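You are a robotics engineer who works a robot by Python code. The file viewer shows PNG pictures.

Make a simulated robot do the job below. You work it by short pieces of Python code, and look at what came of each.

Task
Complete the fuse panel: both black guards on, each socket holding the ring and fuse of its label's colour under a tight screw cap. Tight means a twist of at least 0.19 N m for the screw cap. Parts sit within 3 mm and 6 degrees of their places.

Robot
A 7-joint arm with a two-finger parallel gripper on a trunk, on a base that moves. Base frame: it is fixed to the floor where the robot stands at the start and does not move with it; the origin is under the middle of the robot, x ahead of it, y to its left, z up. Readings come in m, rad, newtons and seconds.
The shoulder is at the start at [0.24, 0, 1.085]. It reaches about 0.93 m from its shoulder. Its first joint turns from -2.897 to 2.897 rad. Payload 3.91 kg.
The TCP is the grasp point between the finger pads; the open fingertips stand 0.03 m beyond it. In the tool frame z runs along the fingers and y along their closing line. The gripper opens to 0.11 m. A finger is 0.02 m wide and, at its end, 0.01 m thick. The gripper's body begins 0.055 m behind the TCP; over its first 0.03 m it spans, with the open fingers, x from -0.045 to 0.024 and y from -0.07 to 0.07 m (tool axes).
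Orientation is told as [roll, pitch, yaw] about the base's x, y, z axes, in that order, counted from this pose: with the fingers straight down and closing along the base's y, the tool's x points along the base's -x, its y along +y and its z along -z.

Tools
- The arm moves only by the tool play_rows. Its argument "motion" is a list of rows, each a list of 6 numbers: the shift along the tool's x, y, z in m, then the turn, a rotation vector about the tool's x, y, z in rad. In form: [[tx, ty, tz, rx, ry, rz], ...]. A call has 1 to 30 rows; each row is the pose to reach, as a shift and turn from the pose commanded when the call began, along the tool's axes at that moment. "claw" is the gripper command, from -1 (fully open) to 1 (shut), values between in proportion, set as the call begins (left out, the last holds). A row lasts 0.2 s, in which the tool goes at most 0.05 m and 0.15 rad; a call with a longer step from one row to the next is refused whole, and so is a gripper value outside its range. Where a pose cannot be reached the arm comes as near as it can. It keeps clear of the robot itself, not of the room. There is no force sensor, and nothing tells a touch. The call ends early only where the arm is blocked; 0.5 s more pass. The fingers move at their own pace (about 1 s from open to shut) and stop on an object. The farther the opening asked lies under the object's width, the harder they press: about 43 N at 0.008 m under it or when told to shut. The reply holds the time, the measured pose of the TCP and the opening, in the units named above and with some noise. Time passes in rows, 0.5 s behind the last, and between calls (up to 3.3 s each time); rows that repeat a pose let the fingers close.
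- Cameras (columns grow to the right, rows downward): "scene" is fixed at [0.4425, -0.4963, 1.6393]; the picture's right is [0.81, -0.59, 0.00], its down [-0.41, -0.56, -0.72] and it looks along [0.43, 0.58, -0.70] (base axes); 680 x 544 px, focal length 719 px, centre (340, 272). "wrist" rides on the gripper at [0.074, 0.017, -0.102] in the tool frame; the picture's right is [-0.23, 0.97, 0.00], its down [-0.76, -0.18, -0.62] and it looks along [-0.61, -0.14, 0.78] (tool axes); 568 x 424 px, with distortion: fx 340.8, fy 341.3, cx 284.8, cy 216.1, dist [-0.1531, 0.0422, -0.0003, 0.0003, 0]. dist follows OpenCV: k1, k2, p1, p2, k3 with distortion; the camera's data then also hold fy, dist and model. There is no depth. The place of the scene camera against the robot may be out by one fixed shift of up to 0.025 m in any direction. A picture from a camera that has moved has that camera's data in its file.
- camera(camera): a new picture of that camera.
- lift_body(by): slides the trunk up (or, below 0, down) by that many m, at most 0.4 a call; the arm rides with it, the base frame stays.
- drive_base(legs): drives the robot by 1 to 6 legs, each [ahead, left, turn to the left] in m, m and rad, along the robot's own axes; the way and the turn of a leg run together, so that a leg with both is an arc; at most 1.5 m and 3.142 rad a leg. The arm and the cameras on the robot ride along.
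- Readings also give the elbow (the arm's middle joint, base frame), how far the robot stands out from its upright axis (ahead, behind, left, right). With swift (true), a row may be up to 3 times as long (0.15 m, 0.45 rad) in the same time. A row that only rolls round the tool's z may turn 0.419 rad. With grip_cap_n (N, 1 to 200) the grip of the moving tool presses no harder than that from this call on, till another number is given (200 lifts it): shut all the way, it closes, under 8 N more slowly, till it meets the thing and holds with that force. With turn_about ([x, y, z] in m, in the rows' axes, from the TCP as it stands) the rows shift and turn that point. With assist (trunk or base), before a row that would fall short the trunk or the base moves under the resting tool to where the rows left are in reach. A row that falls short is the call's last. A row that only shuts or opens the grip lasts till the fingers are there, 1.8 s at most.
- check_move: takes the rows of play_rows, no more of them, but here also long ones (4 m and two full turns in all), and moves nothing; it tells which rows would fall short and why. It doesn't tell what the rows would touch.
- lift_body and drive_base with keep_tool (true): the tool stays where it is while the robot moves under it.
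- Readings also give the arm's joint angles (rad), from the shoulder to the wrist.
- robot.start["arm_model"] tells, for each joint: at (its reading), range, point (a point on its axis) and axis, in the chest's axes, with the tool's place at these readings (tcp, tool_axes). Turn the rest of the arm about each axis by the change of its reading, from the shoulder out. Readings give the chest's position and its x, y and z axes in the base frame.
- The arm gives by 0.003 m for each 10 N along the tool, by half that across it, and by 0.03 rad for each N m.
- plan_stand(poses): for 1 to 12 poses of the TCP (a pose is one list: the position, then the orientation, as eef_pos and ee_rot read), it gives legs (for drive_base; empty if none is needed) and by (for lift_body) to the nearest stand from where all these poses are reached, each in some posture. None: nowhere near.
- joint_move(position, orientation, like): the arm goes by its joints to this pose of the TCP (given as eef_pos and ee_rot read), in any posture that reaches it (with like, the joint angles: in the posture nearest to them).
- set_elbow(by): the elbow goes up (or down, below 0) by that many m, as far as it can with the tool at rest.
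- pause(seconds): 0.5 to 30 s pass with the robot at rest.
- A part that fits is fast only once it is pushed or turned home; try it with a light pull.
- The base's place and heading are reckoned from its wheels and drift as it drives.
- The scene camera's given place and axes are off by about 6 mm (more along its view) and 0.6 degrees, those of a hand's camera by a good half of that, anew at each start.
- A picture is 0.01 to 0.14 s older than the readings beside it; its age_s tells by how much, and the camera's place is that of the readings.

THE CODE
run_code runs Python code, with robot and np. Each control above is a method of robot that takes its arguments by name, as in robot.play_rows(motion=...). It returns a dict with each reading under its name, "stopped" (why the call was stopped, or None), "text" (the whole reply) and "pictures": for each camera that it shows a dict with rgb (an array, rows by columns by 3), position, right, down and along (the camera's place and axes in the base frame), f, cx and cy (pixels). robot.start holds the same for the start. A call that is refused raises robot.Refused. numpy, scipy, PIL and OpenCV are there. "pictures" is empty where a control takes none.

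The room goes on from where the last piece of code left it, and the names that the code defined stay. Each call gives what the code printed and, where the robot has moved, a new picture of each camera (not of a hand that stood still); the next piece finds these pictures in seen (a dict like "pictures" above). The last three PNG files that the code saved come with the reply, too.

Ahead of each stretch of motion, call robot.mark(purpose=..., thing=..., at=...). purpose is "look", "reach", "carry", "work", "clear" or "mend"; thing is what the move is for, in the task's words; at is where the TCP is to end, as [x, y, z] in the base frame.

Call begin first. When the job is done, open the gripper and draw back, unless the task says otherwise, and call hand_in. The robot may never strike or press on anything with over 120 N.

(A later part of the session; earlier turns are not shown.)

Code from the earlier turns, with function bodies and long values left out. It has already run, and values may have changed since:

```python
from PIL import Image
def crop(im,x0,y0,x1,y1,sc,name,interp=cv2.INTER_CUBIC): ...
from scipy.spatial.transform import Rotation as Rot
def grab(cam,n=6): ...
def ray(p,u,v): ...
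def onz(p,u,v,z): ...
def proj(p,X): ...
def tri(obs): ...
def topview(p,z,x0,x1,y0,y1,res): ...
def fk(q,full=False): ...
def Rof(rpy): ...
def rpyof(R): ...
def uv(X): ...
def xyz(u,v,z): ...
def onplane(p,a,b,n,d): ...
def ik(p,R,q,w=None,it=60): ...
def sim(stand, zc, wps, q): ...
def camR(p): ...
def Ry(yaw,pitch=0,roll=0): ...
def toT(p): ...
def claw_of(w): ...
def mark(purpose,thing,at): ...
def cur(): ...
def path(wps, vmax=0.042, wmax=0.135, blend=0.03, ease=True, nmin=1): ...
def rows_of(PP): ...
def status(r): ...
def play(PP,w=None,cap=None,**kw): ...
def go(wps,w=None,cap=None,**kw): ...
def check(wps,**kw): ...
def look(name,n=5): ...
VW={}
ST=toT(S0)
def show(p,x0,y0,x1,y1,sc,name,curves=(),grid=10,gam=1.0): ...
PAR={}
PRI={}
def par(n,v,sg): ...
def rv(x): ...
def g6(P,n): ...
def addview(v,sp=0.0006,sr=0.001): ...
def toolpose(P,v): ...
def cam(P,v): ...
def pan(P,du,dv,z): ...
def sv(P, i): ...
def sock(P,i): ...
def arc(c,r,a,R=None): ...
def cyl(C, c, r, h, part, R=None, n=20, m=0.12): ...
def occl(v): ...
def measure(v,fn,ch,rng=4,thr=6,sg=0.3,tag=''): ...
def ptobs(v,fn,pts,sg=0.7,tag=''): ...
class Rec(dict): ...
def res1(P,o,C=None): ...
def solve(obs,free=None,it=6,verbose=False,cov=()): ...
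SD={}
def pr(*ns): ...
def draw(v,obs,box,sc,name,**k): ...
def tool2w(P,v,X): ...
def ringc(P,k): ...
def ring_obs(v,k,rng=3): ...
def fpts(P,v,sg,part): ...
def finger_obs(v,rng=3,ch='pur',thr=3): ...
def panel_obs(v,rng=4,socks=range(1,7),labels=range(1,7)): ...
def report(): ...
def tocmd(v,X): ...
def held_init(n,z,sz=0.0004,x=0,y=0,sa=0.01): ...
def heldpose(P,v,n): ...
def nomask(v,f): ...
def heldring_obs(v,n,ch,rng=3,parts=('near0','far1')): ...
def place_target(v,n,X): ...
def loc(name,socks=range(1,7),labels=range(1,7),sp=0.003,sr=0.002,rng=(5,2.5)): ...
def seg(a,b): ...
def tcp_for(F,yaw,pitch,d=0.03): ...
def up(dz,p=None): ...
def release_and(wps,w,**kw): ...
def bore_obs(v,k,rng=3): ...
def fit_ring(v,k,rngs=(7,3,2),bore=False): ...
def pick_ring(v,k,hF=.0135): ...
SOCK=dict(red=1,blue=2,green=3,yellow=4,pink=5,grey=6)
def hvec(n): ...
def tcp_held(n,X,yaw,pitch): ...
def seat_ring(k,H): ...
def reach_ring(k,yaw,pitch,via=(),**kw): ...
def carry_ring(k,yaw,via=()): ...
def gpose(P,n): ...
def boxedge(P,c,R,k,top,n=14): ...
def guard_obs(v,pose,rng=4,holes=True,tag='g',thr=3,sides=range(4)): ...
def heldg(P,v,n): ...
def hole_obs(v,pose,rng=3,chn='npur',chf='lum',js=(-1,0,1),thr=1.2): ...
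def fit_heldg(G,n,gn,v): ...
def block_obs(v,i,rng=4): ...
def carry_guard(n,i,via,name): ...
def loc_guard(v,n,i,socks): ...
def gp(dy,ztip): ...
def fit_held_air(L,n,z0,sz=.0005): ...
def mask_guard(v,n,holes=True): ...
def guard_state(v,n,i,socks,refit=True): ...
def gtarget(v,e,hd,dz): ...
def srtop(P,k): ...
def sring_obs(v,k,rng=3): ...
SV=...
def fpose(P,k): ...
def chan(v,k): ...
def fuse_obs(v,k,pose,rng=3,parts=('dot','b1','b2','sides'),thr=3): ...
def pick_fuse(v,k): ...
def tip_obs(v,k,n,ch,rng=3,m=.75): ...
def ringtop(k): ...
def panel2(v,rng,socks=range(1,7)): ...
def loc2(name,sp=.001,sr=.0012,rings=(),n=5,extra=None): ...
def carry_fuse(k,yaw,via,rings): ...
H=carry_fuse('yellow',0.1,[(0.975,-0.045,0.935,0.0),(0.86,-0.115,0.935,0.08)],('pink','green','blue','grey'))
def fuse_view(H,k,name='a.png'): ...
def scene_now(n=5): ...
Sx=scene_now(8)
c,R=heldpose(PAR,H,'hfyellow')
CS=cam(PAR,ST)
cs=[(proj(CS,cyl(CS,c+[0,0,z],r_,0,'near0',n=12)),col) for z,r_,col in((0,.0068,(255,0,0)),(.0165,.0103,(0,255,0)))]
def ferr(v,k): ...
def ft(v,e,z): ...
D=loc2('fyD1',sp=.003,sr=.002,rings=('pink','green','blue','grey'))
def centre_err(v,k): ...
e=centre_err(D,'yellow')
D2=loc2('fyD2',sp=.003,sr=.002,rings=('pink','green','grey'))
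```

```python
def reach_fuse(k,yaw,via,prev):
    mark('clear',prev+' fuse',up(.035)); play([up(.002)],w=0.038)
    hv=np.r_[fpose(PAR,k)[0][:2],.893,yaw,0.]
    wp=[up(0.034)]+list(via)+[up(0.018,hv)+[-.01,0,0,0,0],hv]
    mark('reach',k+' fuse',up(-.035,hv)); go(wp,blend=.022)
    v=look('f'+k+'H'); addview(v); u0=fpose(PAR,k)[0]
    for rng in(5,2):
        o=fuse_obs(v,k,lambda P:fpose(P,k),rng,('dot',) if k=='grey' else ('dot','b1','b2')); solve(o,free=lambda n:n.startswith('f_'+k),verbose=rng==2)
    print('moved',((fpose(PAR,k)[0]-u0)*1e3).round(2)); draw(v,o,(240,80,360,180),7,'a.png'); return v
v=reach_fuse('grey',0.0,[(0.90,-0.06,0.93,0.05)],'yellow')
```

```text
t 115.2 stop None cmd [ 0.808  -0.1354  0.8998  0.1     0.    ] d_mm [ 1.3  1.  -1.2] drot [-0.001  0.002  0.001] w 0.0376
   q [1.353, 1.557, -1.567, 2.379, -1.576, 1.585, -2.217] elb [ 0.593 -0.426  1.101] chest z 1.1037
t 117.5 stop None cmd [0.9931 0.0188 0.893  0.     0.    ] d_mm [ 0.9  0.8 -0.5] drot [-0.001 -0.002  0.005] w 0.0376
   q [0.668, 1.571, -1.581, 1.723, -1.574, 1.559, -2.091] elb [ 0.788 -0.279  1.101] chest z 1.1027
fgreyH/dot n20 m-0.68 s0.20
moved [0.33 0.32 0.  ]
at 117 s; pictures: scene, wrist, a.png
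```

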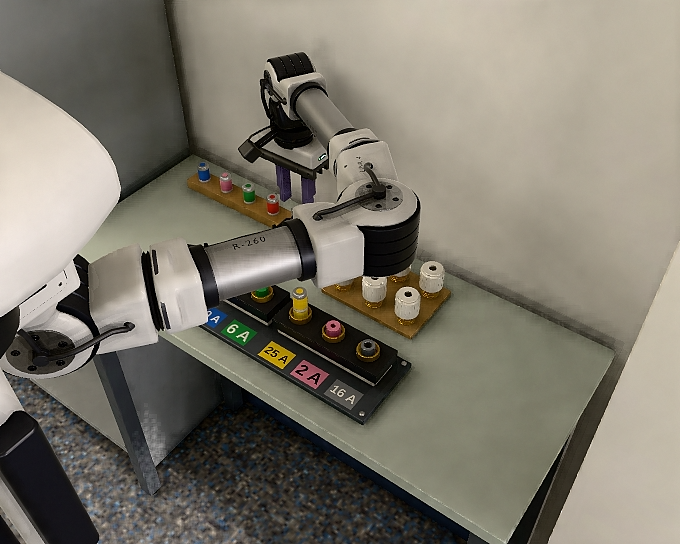

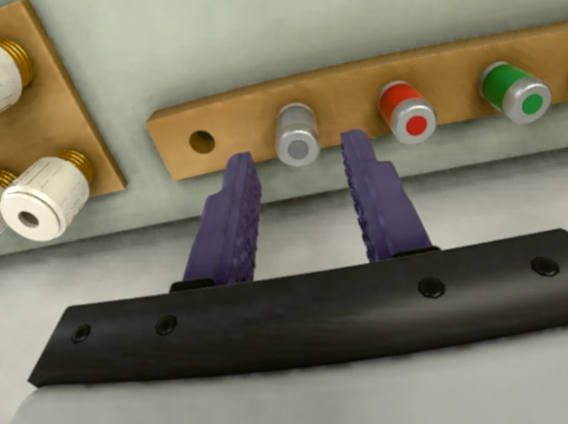

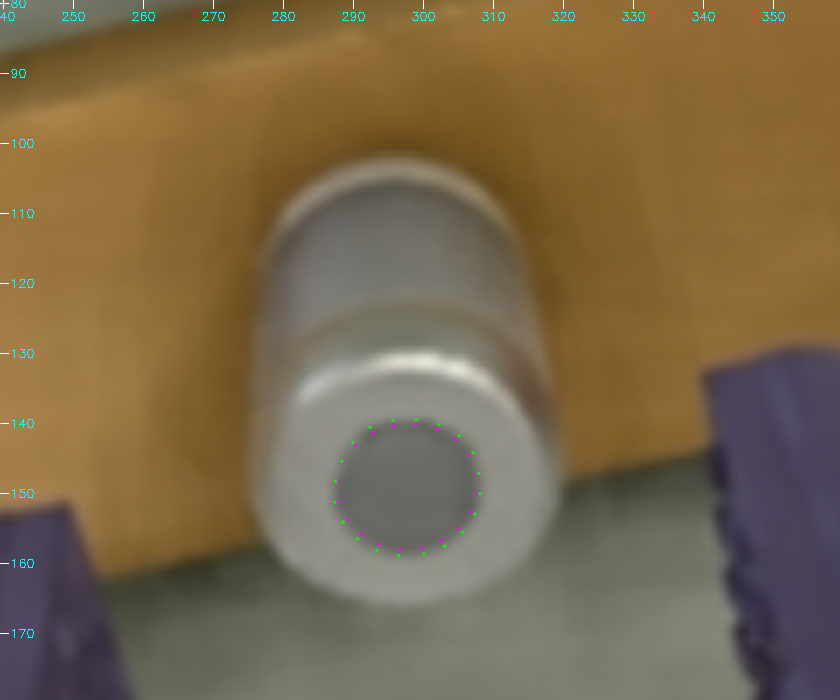

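```python
def fparts(k): return ('dot','b0','b1') if k=='grey' else ('dot','b1','b2','b0')
def pick_fuse(v,k):
    g=np.r_[tocmd(v,fpose(PAR,k)[0]+[0,0,.056]),v['cmd'][3:]]
    assert np.linalg.norm((g-cur())[:2])<0.005
    mark('reach',k+' fuse',g); play([up(.02,g),up(.005,g),g]); r=play([cur()],w=0.0,cap=35)
    assert 0.018<r['grip_width']<0.023
    G=look('f'+k+'G'); addview(G)
    for i in range(3): PAR[G['name']+'.%d'%i]=(toolpose(PAR,v)[0]-v['cmd'][:3]+G['cmd'][:3]-G['t0'])[i]
    t,R=toolpose(PAR,G); n='hf'+k; c=R.T@(fpose(PAR,k)[0]-t); a=Rot.from_matrix(R.T@Ry(g[3])).as_rotvec()
    held_init(n,c[2],x=c[0],sz=.0004,sa=.006); par(n+'.a',a[0],.005); par(n+'.b',a[1],.005)
    for rng in(3,2):
        o=nomask(G,lambda:fuse_obs(G,k,lambda P:heldpose(P,G,n),rng,fparts(k))); solve(o,free=lambda m:m.startswith(n+'.'),verbose=rng==2)
    print('prior',(c*1e3).round(2),a.round(4)); pr(*[n+'.'+x for x in 'xyzab']); G['obs']=o
    mark('carry',k+' fuse',sock(PAR,SOCK[k])+[0,0,.0605]); return G
def carry_fuse(k,yaw,via,rings):
    n='hf'+k; hv=tcp_held(n,ringtop(k)+[0,0,.001],yaw,0.)
    wp=[up(.055)]+list(via)+[up(.016,hv),hv]; PP=path(wp,blend=.025,vmax=.038)
    r=play(np.vstack([up(.008),PP])); assert r['grip_width']>.018
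    return loc2('f'+k+'P',rings=rings)
def fuse_view(H,k,name='a.png'):
    n='hf'+k; C=cam(PAR,H); c,R=heldpose(PAR,H,n); aa=np.linspace(0,2*np.pi,60)
    of=nomask(H,lambda:fuse_obs(H,k,lambda P:heldpose(P,H,n),2,[x for x in fparts(k) if x!='b0']))
    print('fuse residuals',[(x['tag'],round(float(np.median(res1(PAR,x))),2)) for x in of],'foot - bore mm',((c-ringtop(k))*1e3).round(2),'tilt',R[:2,2].round(4))
    cs=[(proj(C,arc(ringtop(k),PAR['ri_'+k],aa)),(0,255,255)),(proj(C,arc(ringtop(k),.01,aa)),(0,0,255)),(proj(C,cyl(C,c+R[:,2]*PAR['ftz0'],PAR['ri_'+k]-.00045,.01,'near0',R)),(255,0,0))]+[(x['m'],(0,255,0)) for x in of]
    Image.fromarray(np.hstack([show(H,258,90,338,215,7,None,cs,gam=.75),show(H,258,90,338,215,7,None,gam=.75)])).save(name)
# refresh the rings' places with the newer pictures
for k,ns in dict(green=['fyellowP','fyD1','fyD2'],grey=['fyellowP','fyD1','fyD2'],pink=['fyellowP','fyD1','fyD2']).items():
    SV[k]+=ns; o=sum([sring_obs(VW[n],k,2) for n in SV[k]],[]); solve(o,free=lambda n:n.startswith(('sr_'+k,'ri_'+k))); pr('sr_'+k+'.u','sr_'+k+'.v','sr_'+k+'.z','ri_'+k)
G=pick_fuse(v,'grey'); draw(G,G['obs'],(260,110,340,220),7,'b.png')
H=carry_fuse('grey',0.0,[(0.96,-0.03,0.94,0.0),(0.85,-0.22,0.94,0.0)],('pink',)); fuse_view(H,'grey')
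```

```text
sr_green.u=-0.30±0.11, sr_green.v=-0.01±0.10, sr_green.z=0.03±0.14, ri_green=3.24±0.07
sr_grey.u=-0.66±0.11, sr_grey.v=0.27±0.13, sr_grey.z=0.30±0.13, ri_grey=5.18±0.07
sr_pink.u=-0.22±0.08, sr_pink.v=0.18±0.07, sr_pink.z=-0.04±0.12, ri_pink=3.27±0.04
t 118.5 stop None cmd [0.9931 0.0189 0.858  0.     0.    ] d_mm [ 0.3  1.5 -1.5] drot [ 0.    -0.002  0.005] w 0.0376
   q [0.667, 1.527, -1.635, 1.717, -1.625, 1.51, -2.093] elb [ 0.784 -0.275  1.086] chest z 1.1028
t 119.7 stop None cmd [0.9931 0.0189 0.858  0.     0.    ] d_mm [0.4 0.9 0.7] drot [ 0.    -0.002  0.005] w 0.0193
   q [0.667, 1.529, -1.635, 1.717, -1.623, 1.511, -2.091] elb [ 0.789 -0.272  1.085] chest z 1.1028
fgreyG/dot n20 m-0.65 s0.38; fgreyG/b1 n20 m-0.11 s0.15; fgreyG/b0 n20 m0.09 s0.09
prior [ 0.19 -0.06 56.  ] [0.001  0.0034 0.0044]
hfgrey.x=0.13±0.20, hfgrey.y=0.04±0.17, hfgrey.z=55.84±0.37, hfgrey.a=1.88±3.83, hfgrey.b=1.77±3.90
t 122.7 stop None cmd [ 0.8085 -0.2551  0.9174  0.      0.    ] d_mm [-0.5  1.2 -1. ] drot [ 0.    -0.002  0.005] w 0.0193
   q [1.614, 1.564, -1.515, 2.257, -1.541, 1.616, -2.503] elb [ 0.503 -0.443  1.104] chest z 1.1048
fgreyP/lab n30 m0.03 s0.10; fgreyP/bpink n24 m-0.15 s0.57
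fgreyP tool-cmd mm [ 0.82 -0.12 -0.57] rot [ 0.001  -0.0025  0.0048] sd [np.float64(0.15), np.float64(0.14), np.float64(0.31)]
fuse residuals [('dot', -0.51), ('b1', -0.12)] foot - bore mm [ 0.96 -0.06  0.43] tilt [-0.0008  0.0009]
at 123 s; pictures: scene, wrist, b.png, a.png
```

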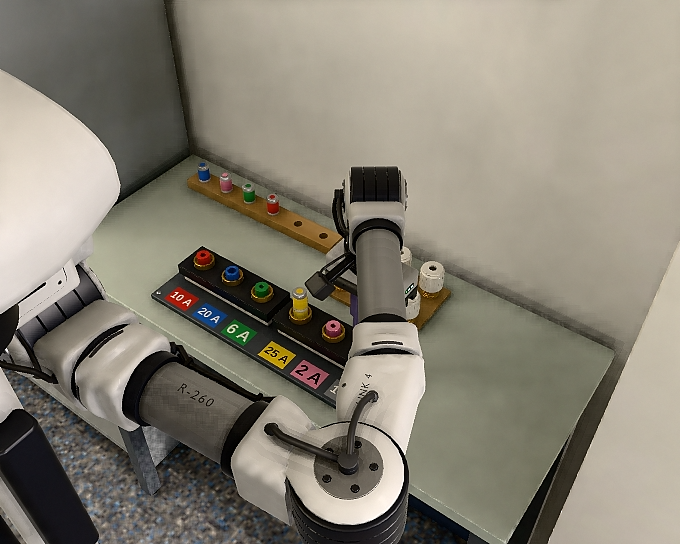

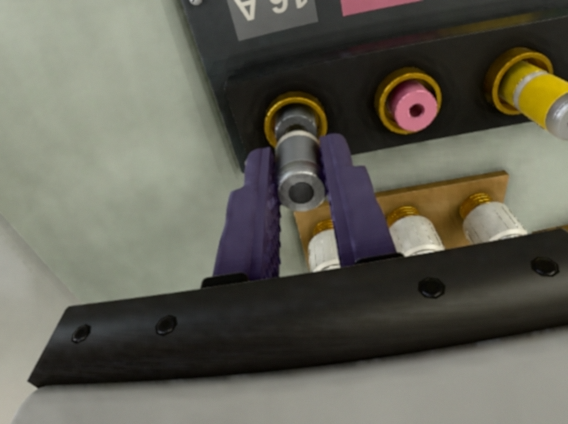

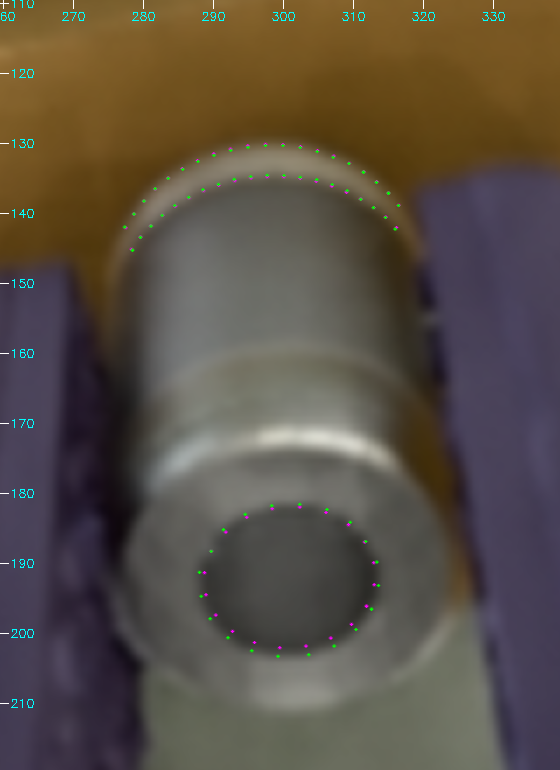

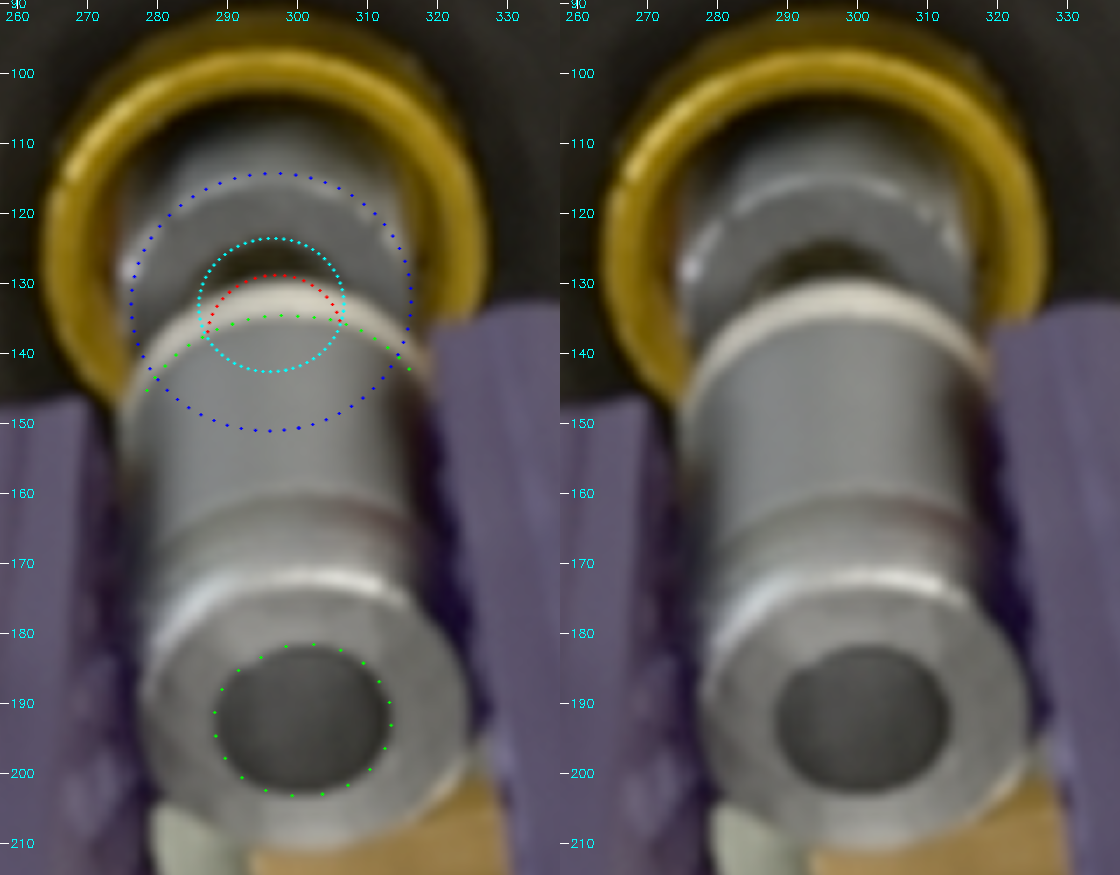

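```python
def direct_err(H,k):
    keep={n:PAR[n] for n in('sr_'+k+'.u','sr_'+k+'.v')}; old={n:PRI[n] for n in keep}
    for n in keep: PRI[n]=(keep[n],.0004)
    m=dict(yellow=.45,blue=.5,grey=.6,red=.7).get(k,.8)
    for rng in(2,1.5):
        o=nomask(H,lambda:[measure(H,lambda P,C:cyl(C,srtop(P,k),P['ri_'+k],P['rh'],'near1',n=16,m=m),'dark',rng,3,sg=.3,tag='bore')])
        if o[0]: solve(o,free=lambda n:n in keep,it=3)
    print('bore shift',[round((PAR[n]-keep[n])*1e3,2) for n in keep],'n',len(o[0]['ok']) if o[0] else 0)
    e=ferr(H,k); PAR.update(keep); PRI.update(old); print('err',(e*1e3).round(2)); return e
def enter_fuse(H,k,rings):
    e=direct_err(H,k)
    play([ft(H,e,z) for z in(-.0005,-.0035,-.007)])
    D=loc2('f'+k+'D1',sp=.003,sr=.002,rings=rings); fuse_view(D,k); return D
def seat_fuse(D,k,rings):
    assert ferr(D,k)[2]<-.0058
    e=centre_err(D,k); e[:2]*=.8
    play([ft(D,e,z) for z in(-.0125,-.0175)])
    D2=loc2('f'+k+'D2',sp=.003,sr=.002,rings=rings); e=centre_err(D2,k); print('seated',(e*1e3).round(2)); assert e[2]<-.0143
    return D2
D=enter_fuse(H,'grey',('pink',))
```

```text
bore shift [np.float64(0.01), np.float64(-0.12)] n 16
err [0.95 0.06 0.43]
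t 123.6 stop None cmd [ 0.8076 -0.2551  0.91    0.      0.    ] d_mm [ 0.6 -0.1  0.1] drot [ 0.    -0.002  0.005] w 0.0193
   q [1.618, 1.557, -1.532, 2.262, -1.557, 1.607, -2.501] elb [ 0.499 -0.444  1.1  ] chest z 1.1048
fgreyD1/lab n34 m0.06 s0.10; fgreyD1/bpink n24 m-0.04 s0.26
fgreyD1 tool-cmd mm [0.09 0.27 0.19] rot [ 0.0015 -0.0015  0.0051] sd [np.float64(0.22), np.float64(0.19), np.float64(0.31)]
fuse residuals [('dot', -0.53), ('b1', -0.12)] foot - bore mm [-0.78  0.29 -6.24] tilt [0.0003 0.0004]
at 124 s; pictures: scene, wrist, a.png
```

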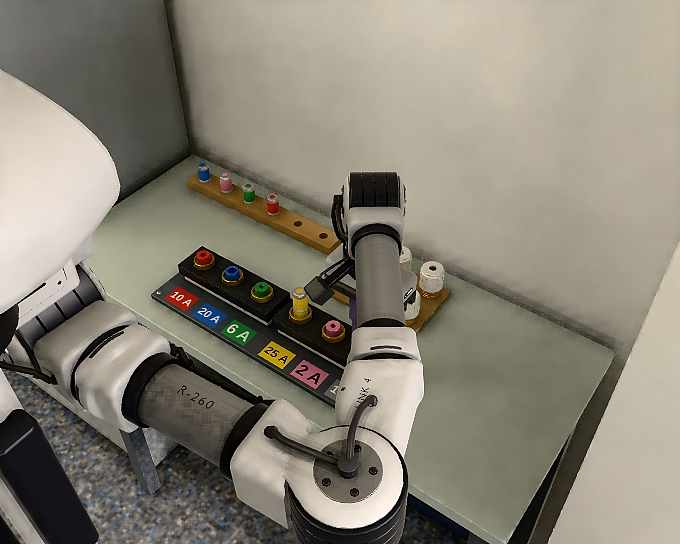

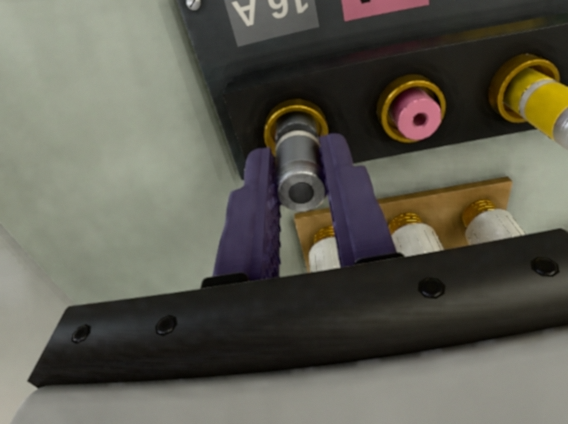

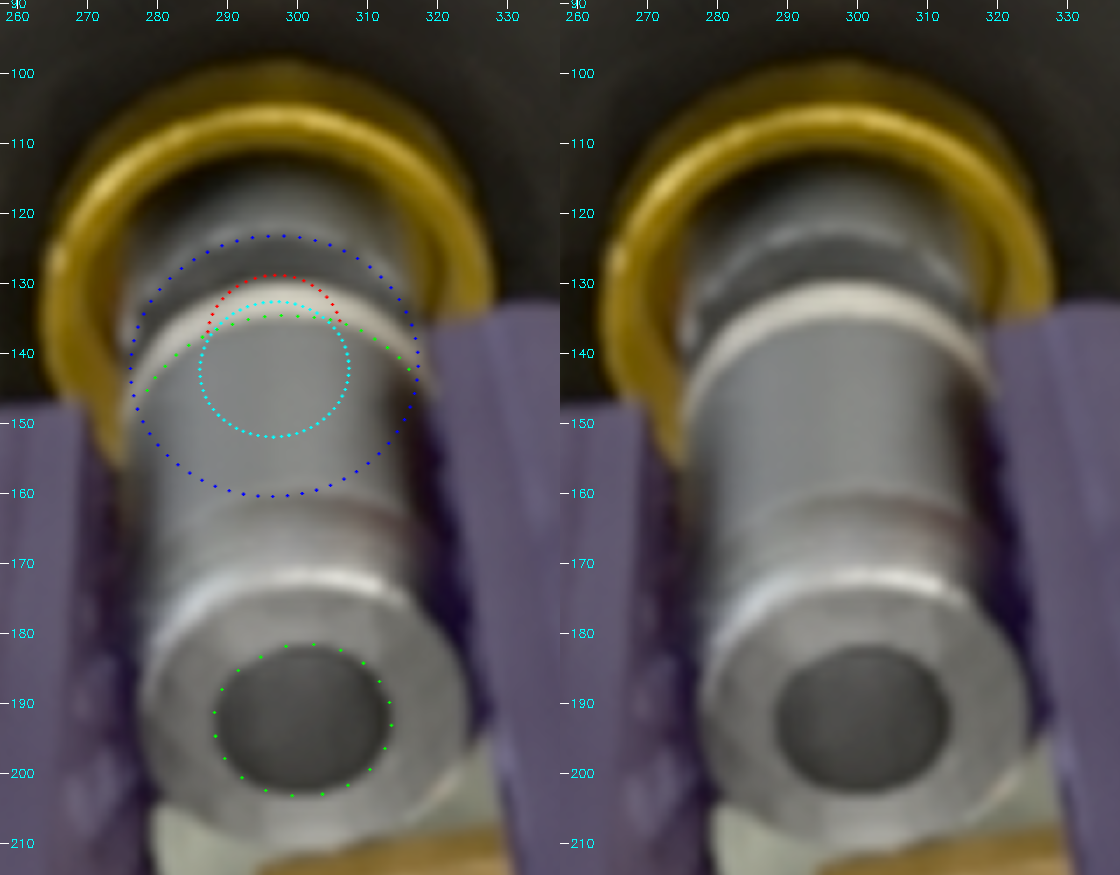

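```python
D2=seat_fuse(D,'grey',('pink',))
v=reach_fuse('red',0.05,[(0.87,-0.19,0.94,0.0)],'grey')
```

```text
t 124.2 stop None cmd [ 0.8087 -0.2556  0.8984  0.      0.    ] d_mm [1.1 0.5 1.8] drot [ 0.    -0.003  0.005] w 0.0193
   q [1.616, 1.546, -1.555, 2.257, -1.581, 1.593, -2.505] elb [ 0.497 -0.444  1.096] chest z 1.1049
fgreyD2/lab n32 m0.04 s0.06; fgreyD2/bpink n24 m0.10 s0.15
fgreyD2 tool-cmd mm [0.67 0.19 2.66] rot [ 0.0008 -0.0033  0.0052] sd [np.float64(0.2), np.float64(0.17), np.float64(0.29)]
seated [  0.4   -0.01 -15.03]
t 125.0 stop None cmd [ 0.8087 -0.2556  0.9004  0.      0.    ] d_mm [ 0.3  1.1 -0.5] drot [-0.005  0.002  0.004] w 0.0377
   q [1.611, 1.543, -1.548, 2.257, -1.58, 1.609, -2.501] elb [ 0.5   -0.445  1.093] chest z 1.1017
t 127.8 stop None cmd [0.9925 0.0737 0.893  0.05   0.    ] d_mm [-0.2  1.2 -1. ] drot [-0.004  0.003 -0.001] w 0.0377
   q [0.538, 1.576, -1.588, 1.665, -1.566, 1.559, -2.061] elb [ 0.808 -0.234  1.105] chest z 1.1017
fredH/dot n20 m-0.21 s0.08; fredH/b1 n20 m0.13 s0.08; fredH/b2 n20 m-0.10 s0.26
moved [0.11 0.51 0.  ]
at 128 s; pictures: scene, wrist, a.png
```

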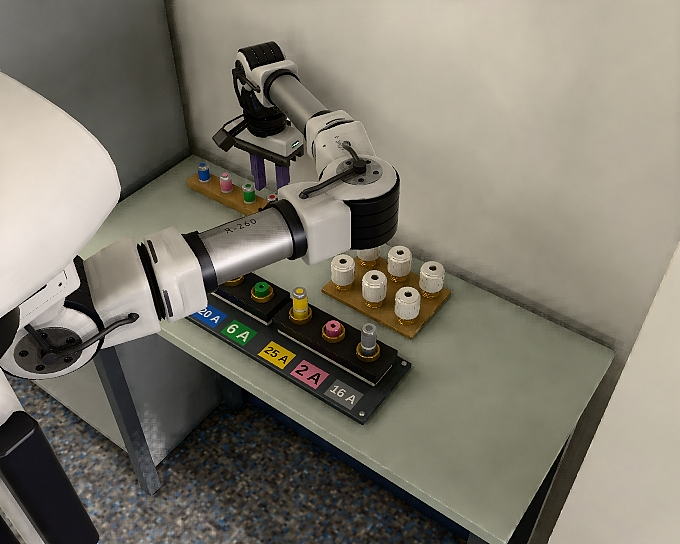

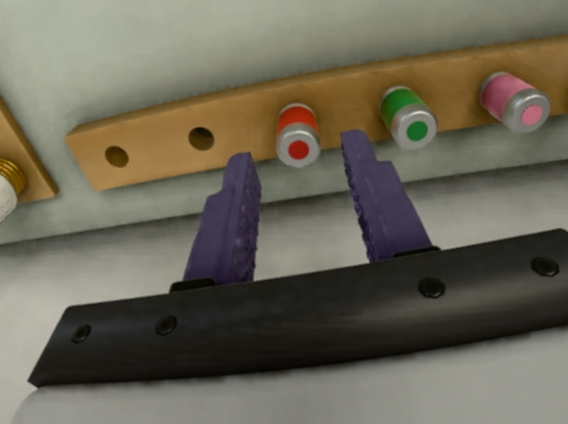

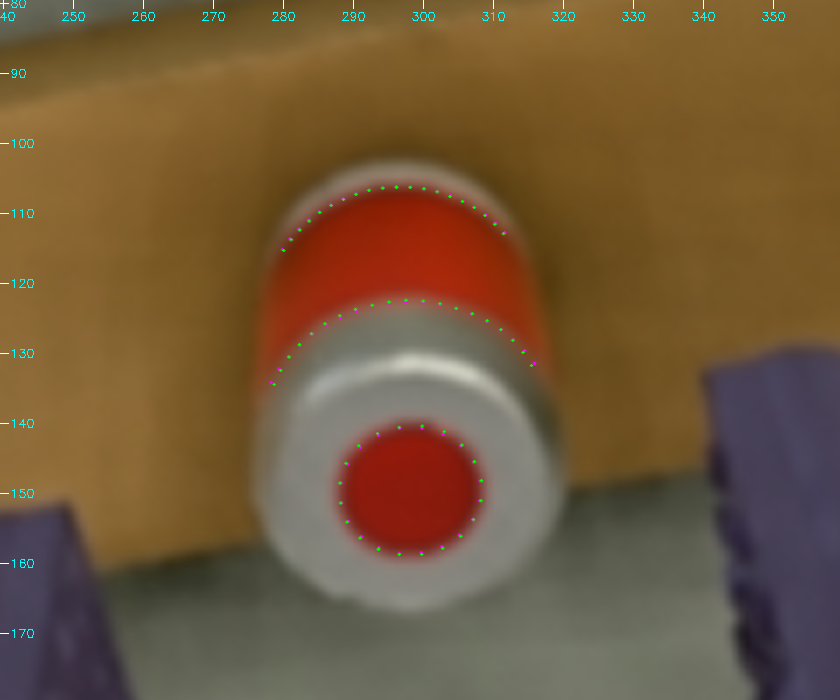

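```python
G=pick_fuse(v,'red')
H=carry_fuse('red',0.2,[(0.93,0.068,0.932,0.1)],('blue','green')); fuse_view(H,'red')
```

```text
t 128.8 stop None cmd [0.9924 0.0739 0.8584 0.05   0.    ] d_mm [ 0.1  1.8 -0.4] drot [-0.002  0.001 -0.001] w 0.0377
   q [0.536, 1.534, -1.637, 1.662, -1.611, 1.511, -2.061] elb [ 0.807 -0.232  1.086] chest z 1.1017
t 130.0 stop None cmd [0.9924 0.0739 0.8584 0.05   0.    ] d_mm [ 0.3  1.6 -0.5] drot [-0.002  0.001 -0.001] w 0.0194
   q [0.536, 1.534, -1.637, 1.66, -1.611, 1.511, -2.063] elb [ 0.807 -0.232  1.086] chest z 1.1017
fredG/dot n20 m-0.31 s0.10; fredG/b1 n20 m0.10 s0.10; fredG/b2 n19 m0.00 s0.21; fredG/b0 n20 m-0.14 s0.10
prior [-0.07  0.07 56.  ] [-0.0013 -0.0013 -0.0016]
hfred.x=0.32±0.19, hfred.y=0.11±0.17, hfred.z=55.85±0.34, hfred.a=-0.56±3.68, hfred.b=-1.36±3.43
t 132.2 stop None cmd [0.8075 0.0588 0.9171 0.2    0.    ] d_mm [ 0.1  0.3 -0.6] drot [0.003 0.005 0.004] w 0.0194
   q [0.749, 1.607, -1.529, 2.302, -1.511, 1.576, -1.791] elb [ 0.768 -0.301  1.116] chest z 1.1019
fredP/lab n69 m-0.00 s0.11; fredP/bblue n24 m-0.13 s0.31; fredP/bgreen n24 m0.09 s0.41
fredP tool-cmd mm [ 0.89  0.04 -0.42] rot [0.0021 0.0051 0.0042] sd [np.float64(0.14), np.float64(0.1), np.float64(0.17)]
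fuse residuals [('dot', -0.3), ('b1', 0.15), ('b2', 0.02)] foot - bore mm [0.6  0.16 0.58] tilt [ 0.0039 -0.0029]
at 132 s; pictures: scene, wrist, a.png
```

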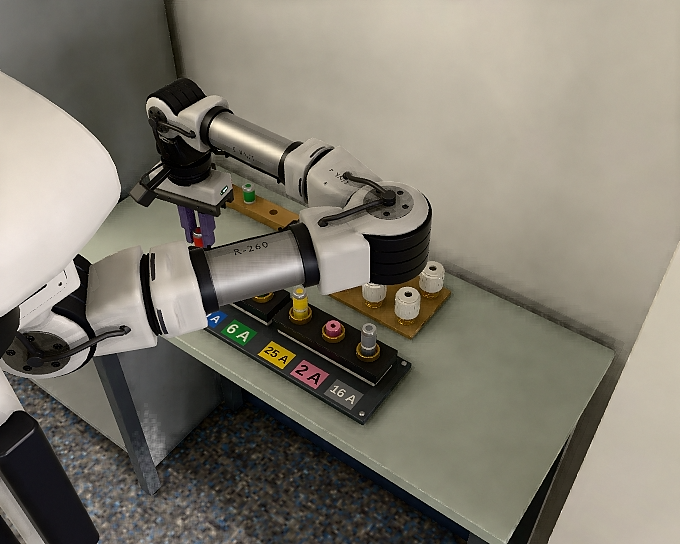

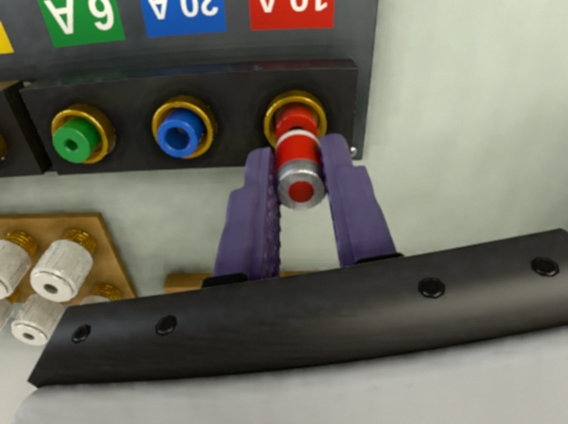

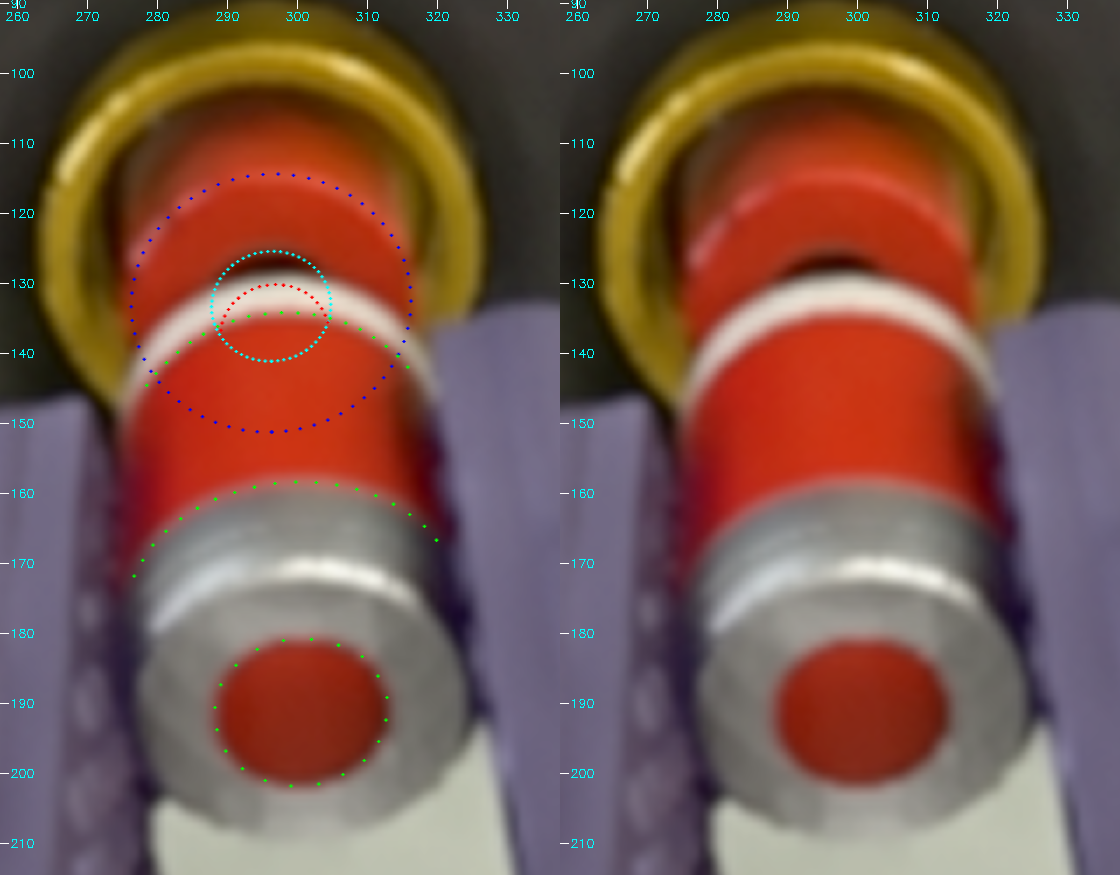

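```python
def enter_fuse(H,k,rings,direct=True):
    e=direct_err(H,k) if direct else ferr(H,k); e[:2]*=.7
    play([ft(H,e,z) for z in(-.0005,-.0035,-.007)])
    D=loc2('f'+k+'D1',sp=.003,sr=.002,rings=rings); fuse_view(D,k,'b.png'); return D
D=enter_fuse(H,'red',('blue','green'))
D2=seat_fuse(D,'red',('blue','green'))
v=reach_fuse('green',0.1,[(0.89,0.09,0.93,0.15)],'red')
```

```text
bore shift [np.float64(-0.03), np.float64(0.0)] n 16
err [0.63 0.16 0.58]
t 133.1 stop None cmd [0.807  0.0587 0.9095 0.2    0.    ] d_mm [ 1.   1.2 -0.1] drot [0.003 0.005 0.004] w 0.0194
   q [0.75, 1.6, -1.546, 2.306, -1.529, 1.566, -1.789] elb [ 0.768 -0.299  1.112] chest z 1.1019
fredD1/lab n68 m0.02 s0.08; fredD1/bblue n24 m-0.25 s0.46; fredD1/bgreen n24 m0.11 s0.27
fredD1 tool-cmd mm [ 0.37  0.05 -0.05] rot [0.0018 0.0046 0.0045] sd [np.float64(0.19), np.float64(0.13), np.float64(0.2)]
fuse residuals [('dot', -0.28), ('b1', 0.18), ('b2', 0.03)] foot - bore mm [-0.33  0.04 -6.63] tilt [ 0.0034 -0.0026]
t 133.8 stop None cmd [0.8073 0.0583 0.8987 0.2    0.    ] d_mm [1.  0.8 1.6] drot [0.004 0.003 0.004] w 0.0194
   q [0.752, 1.59, -1.571, 2.306, -1.553, 1.555, -1.791] elb [ 0.766 -0.3    1.11 ] chest z 1.1021
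fredD2/lab n66 m0.03 s0.09; fredD2/bblue n24 m-0.09 s0.28; fredD2/bgreen n24 m0.14 s0.25
fredD2 tool-cmd mm [ 0.29 -0.28  2.46] rot [0.0018 0.0018 0.0044] sd [np.float64(0.18), np.float64(0.12), np.float64(0.19)]
seated [ -0.    -0.22 -14.99]
t 134.6 stop None cmd [0.8073 0.0583 0.9007 0.2    0.    ] d_mm [ 0.7  0.7 -0.8] drot [0.004 0.003 0.004] w 0.0373
   q [0.752, 1.59, -1.571, 2.307, -1.553, 1.555, -1.789] elb [ 0.766 -0.3    1.11 ] chest z 1.1019
t 136.4 stop None cmd [0.9917 0.1289 0.893  0.1    0.    ] d_mm [ 1.1 -0.3 -0.6] drot [-0.002 -0.     0.005] w 0.0373
   q [0.405, 1.583, -1.593, 1.593, -1.56, 1.55, -2.056] elb [ 0.822 -0.189  1.108] chest z 1.1017
fgreenH/dot n20 m-0.03 s0.10; fgreenH/b1 n20 m0.04 s0.06; fgreenH/b2 n20 m-0.24 s0.28
moved [-0.1   0.35  0.  ]
at 136 s; pictures: scene, wrist, b.png, a.png
```

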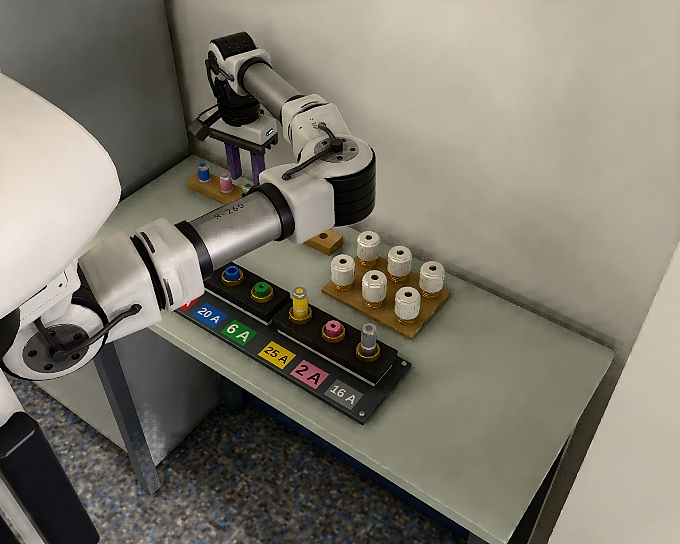

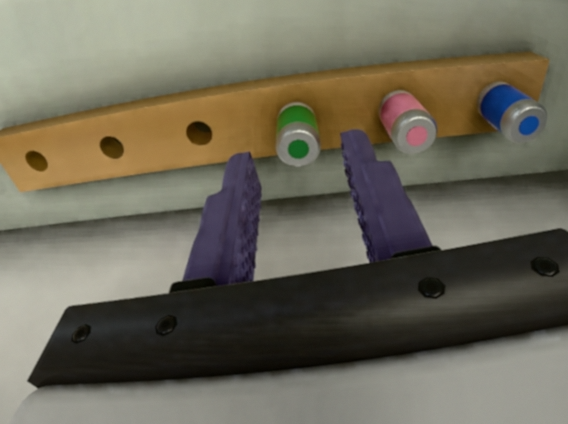

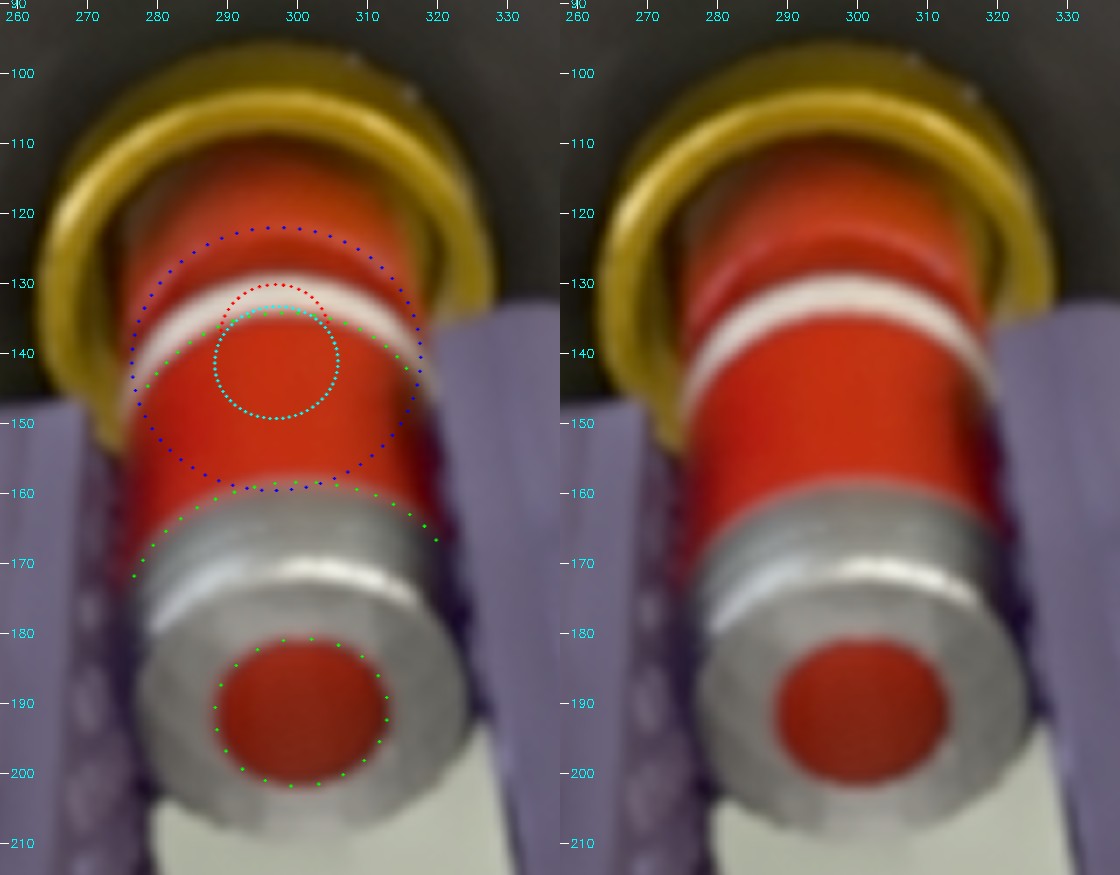

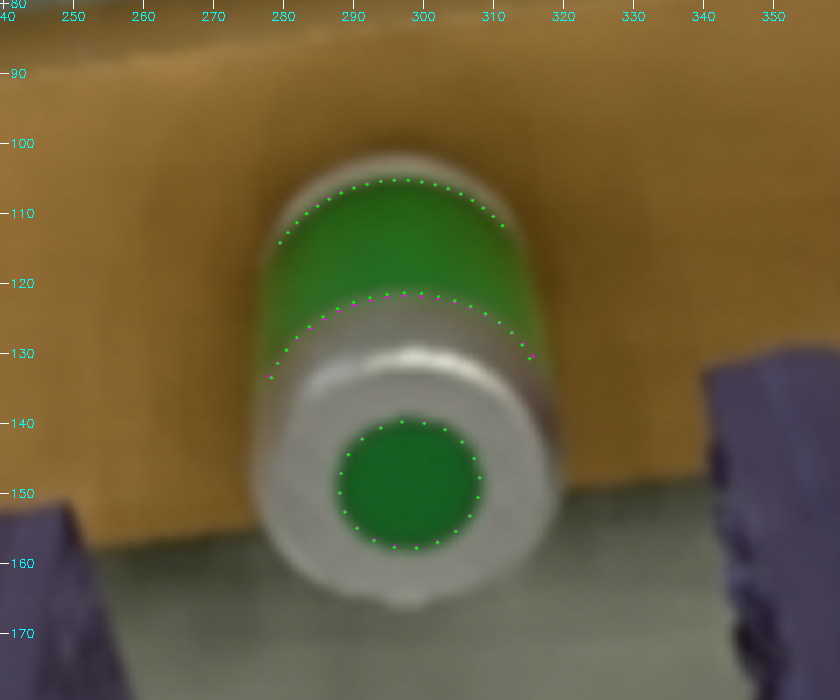

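```python
G=pick_fuse(v,'green')
H=carry_fuse('green',0.15,[(0.93,0.06,0.933,0.12),(0.85,-0.04,0.933,0.15)],('blue','pink')); fuse_view(H,'green')
```

```text
t 137.3 stop None cmd [0.9914 0.1291 0.8582 0.1    0.    ] d_mm [-0.1 -0.8 -0.2] drot [-0.003 -0.004  0.001] w 0.0373
   q [0.407, 1.541, -1.641, 1.593, -1.606, 1.503, -2.053] elb [ 0.824 -0.191  1.089] chest z 1.1017
t 138.6 stop None cmd [0.9914 0.1291 0.8582 0.1    0.    ] d_mm [-0.1 -0.9 -0. ] drot [-0.003 -0.004  0.001] w 0.0193
   q [0.407, 1.541, -1.641, 1.595, -1.606, 1.503, -2.053] elb [ 0.824 -0.191  1.089] chest z 1.1017
fgreenG/dot n20 m-0.04 s0.14; fgreenG/b1 n20 m0.23 s0.12; fgreenG/b2 n19 m-0.28 s0.33; fgreenG/b0 n20 m-0.20 s0.10
prior [ 0.23  0.09 56.  ] [-0.0015  0.0041  0.0021]
hfgreen.x=-0.37±0.19, hfgreen.y=0.12±0.17, hfgreen.z=55.84±0.34, hfgreen.a=-2.25±3.68, hfgreen.b=3.82±3.45
t 141.5 stop None cmd [ 0.8073 -0.0617  0.9171  0.15    0.    ] d_mm [ 0.1  2.1 -0.3] drot [ 0.001 -0.001  0.001] w 0.0193
   q [1.134, 1.59, -1.51, 2.393, -1.515, 1.597, -2.03] elb [ 0.663 -0.392  1.11 ] chest z 1.1014
fgreenP/lab n116 m0.03 s0.09; fgreenP/bblue n24 m-0.05 s0.45; fgreenP/bpink n24 m0.28 s0.13
fgreenP tool-cmd mm [ 0.9   0.64 -0.5 ] rot [-0.0004 -0.0019  0.0002] sd [np.float64(0.12), np.float64(0.09), np.float64(0.09)]
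fuse residuals [('dot', 0.11), ('b1', 0.25), ('b2', -0.18)] foot - bore mm [1.   0.62 0.5 ] tilt [ 0.0022 -0.0012]
at 141 s; pictures: scene, wrist, a.png
```

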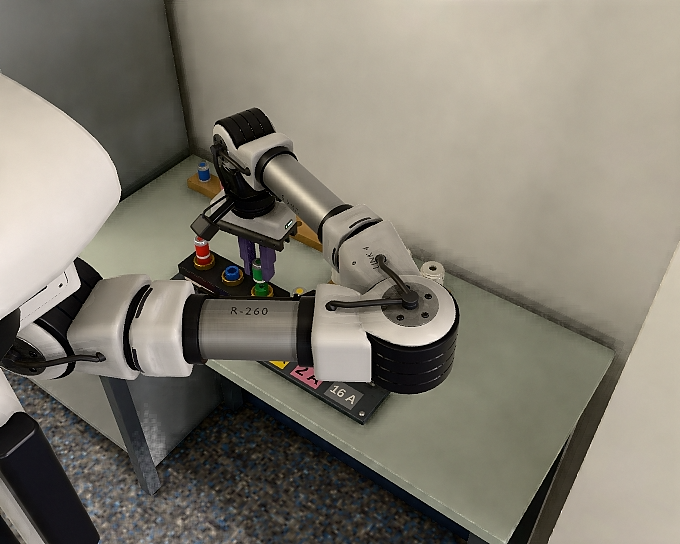

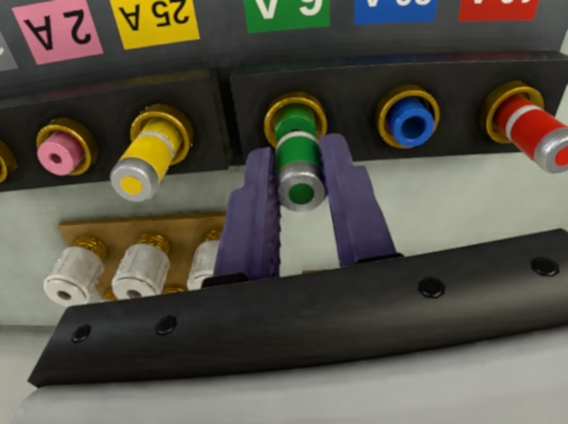

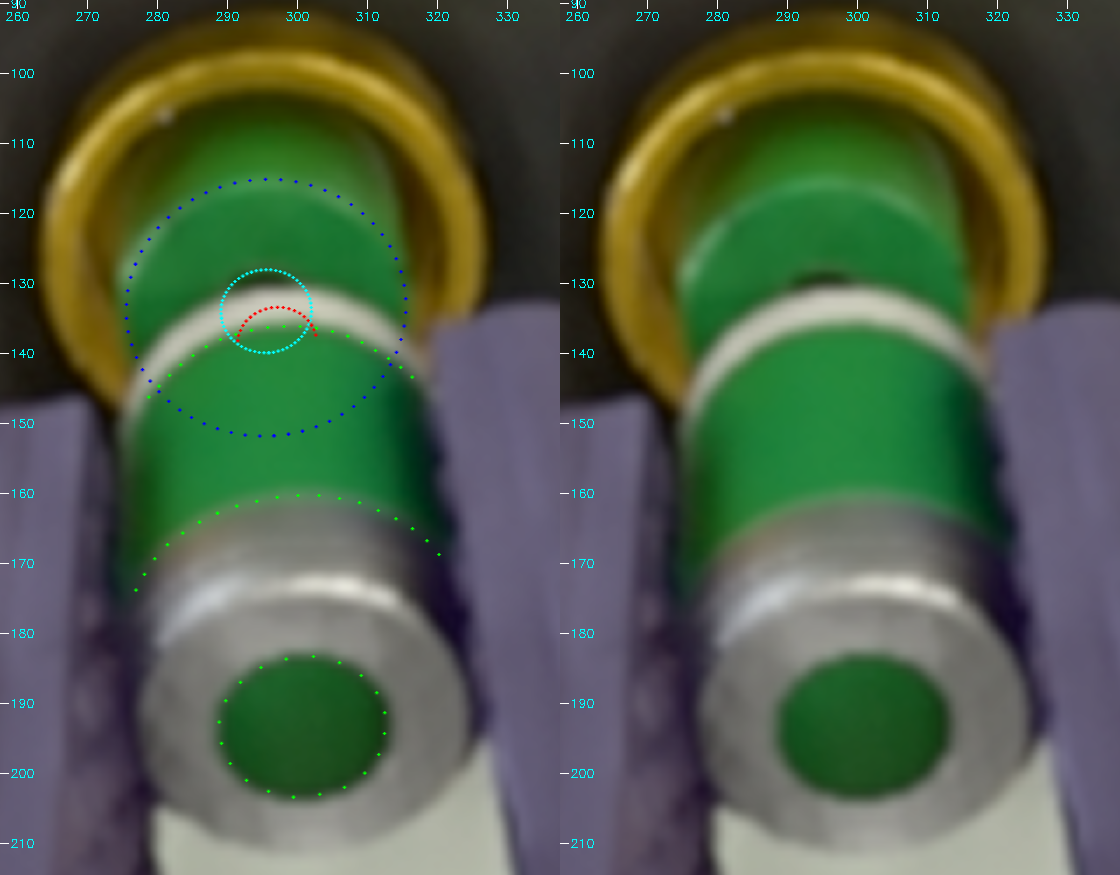

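```python
D=enter_fuse(H,'green',('blue','pink'),direct=False)
D2=seat_fuse(D,'green',('blue','pink'))
v=reach_fuse('pink',0.1,[(0.88,0.0,0.935,0.13)],'green')
```

```text
t 142.6 stop None cmd [ 0.8066 -0.0622  0.9096  0.15    0.    ] d_mm [ 1.1  0.2 -0.6] drot [-0.001 -0.001  0.001] w 0.0193
   q [1.138, 1.583, -1.532, 2.398, -1.538, 1.588, -2.03] elb [ 0.666 -0.393  1.108] chest z 1.1014
fgreenD1/lab n121 m0.05 s0.10; fgreenD1/bblue n24 m-0.03 s0.28; fgreenD1/bpink n24 m0.30 s0.15
fgreenD1 tool-cmd mm [ 0.3   0.25 -0.53] rot [-0.0016 -0.0023  0.0001] sd [np.float64(0.17), np.float64(0.09), np.float64(0.1)]
fuse residuals [('dot', 0.09), ('b1', 0.31), ('b2', -0.13)] foot - bore mm [-0.27 -0.27 -7.03] tilt [ 0.0018 -0.0001]
t 143.3 stop None cmd [ 0.807  -0.0619  0.8991  0.15    0.    ] d_mm [-0.2  0.   1.2] drot [-0.001 -0.003  0.001] w 0.0193
   q [1.14, 1.574, -1.559, 2.4, -1.562, 1.578, -2.03] elb [ 0.663 -0.395  1.102] chest z 1.1016
fgreenD2/lab n118 m0.04 s0.10; fgreenD2/bblue n24 m-0.13 s0.32; fgreenD2/bpink n24 m0.19 s0.52
fgreenD2 tool-cmd mm [-0.18 -0.17  1.48] rot [-0.0017 -0.0033  0.    ] sd [np.float64(0.16), np.float64(0.08), np.float64(0.1)]
seated [ -0.54  -0.48 -15.49]
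t 144.0 stop None cmd [ 0.807  -0.0619  0.9011  0.15    0.    ] d_mm [-0.3  0.1 -0.8] drot [-0.001 -0.003  0.001] w 0.0381
   q [1.14, 1.574, -1.557, 2.402, -1.562, 1.578, -2.03] elb [ 0.663 -0.395  1.102] chest z 1.1014
t 146.4 stop None cmd [0.991  0.1839 0.893  0.1    0.    ] d_mm [-0.7  0.8 -0.6] drot [0.004 0.    0.004] w 0.0381
   q [0.269, 1.576, -1.59, 1.494, -1.562, 1.55, -2.019] elb [ 0.837 -0.146  1.105] chest z 1.103
fpinkH/dot n20 m-0.48 s0.16; fpinkH/b1 n20 m-0.13 s0.16; fpinkH/b2 n20 m0.11 s0.18
moved [-0.49  0.46  0.  ]
at 146 s; pictures: scene, wrist, b.png, a.png
```

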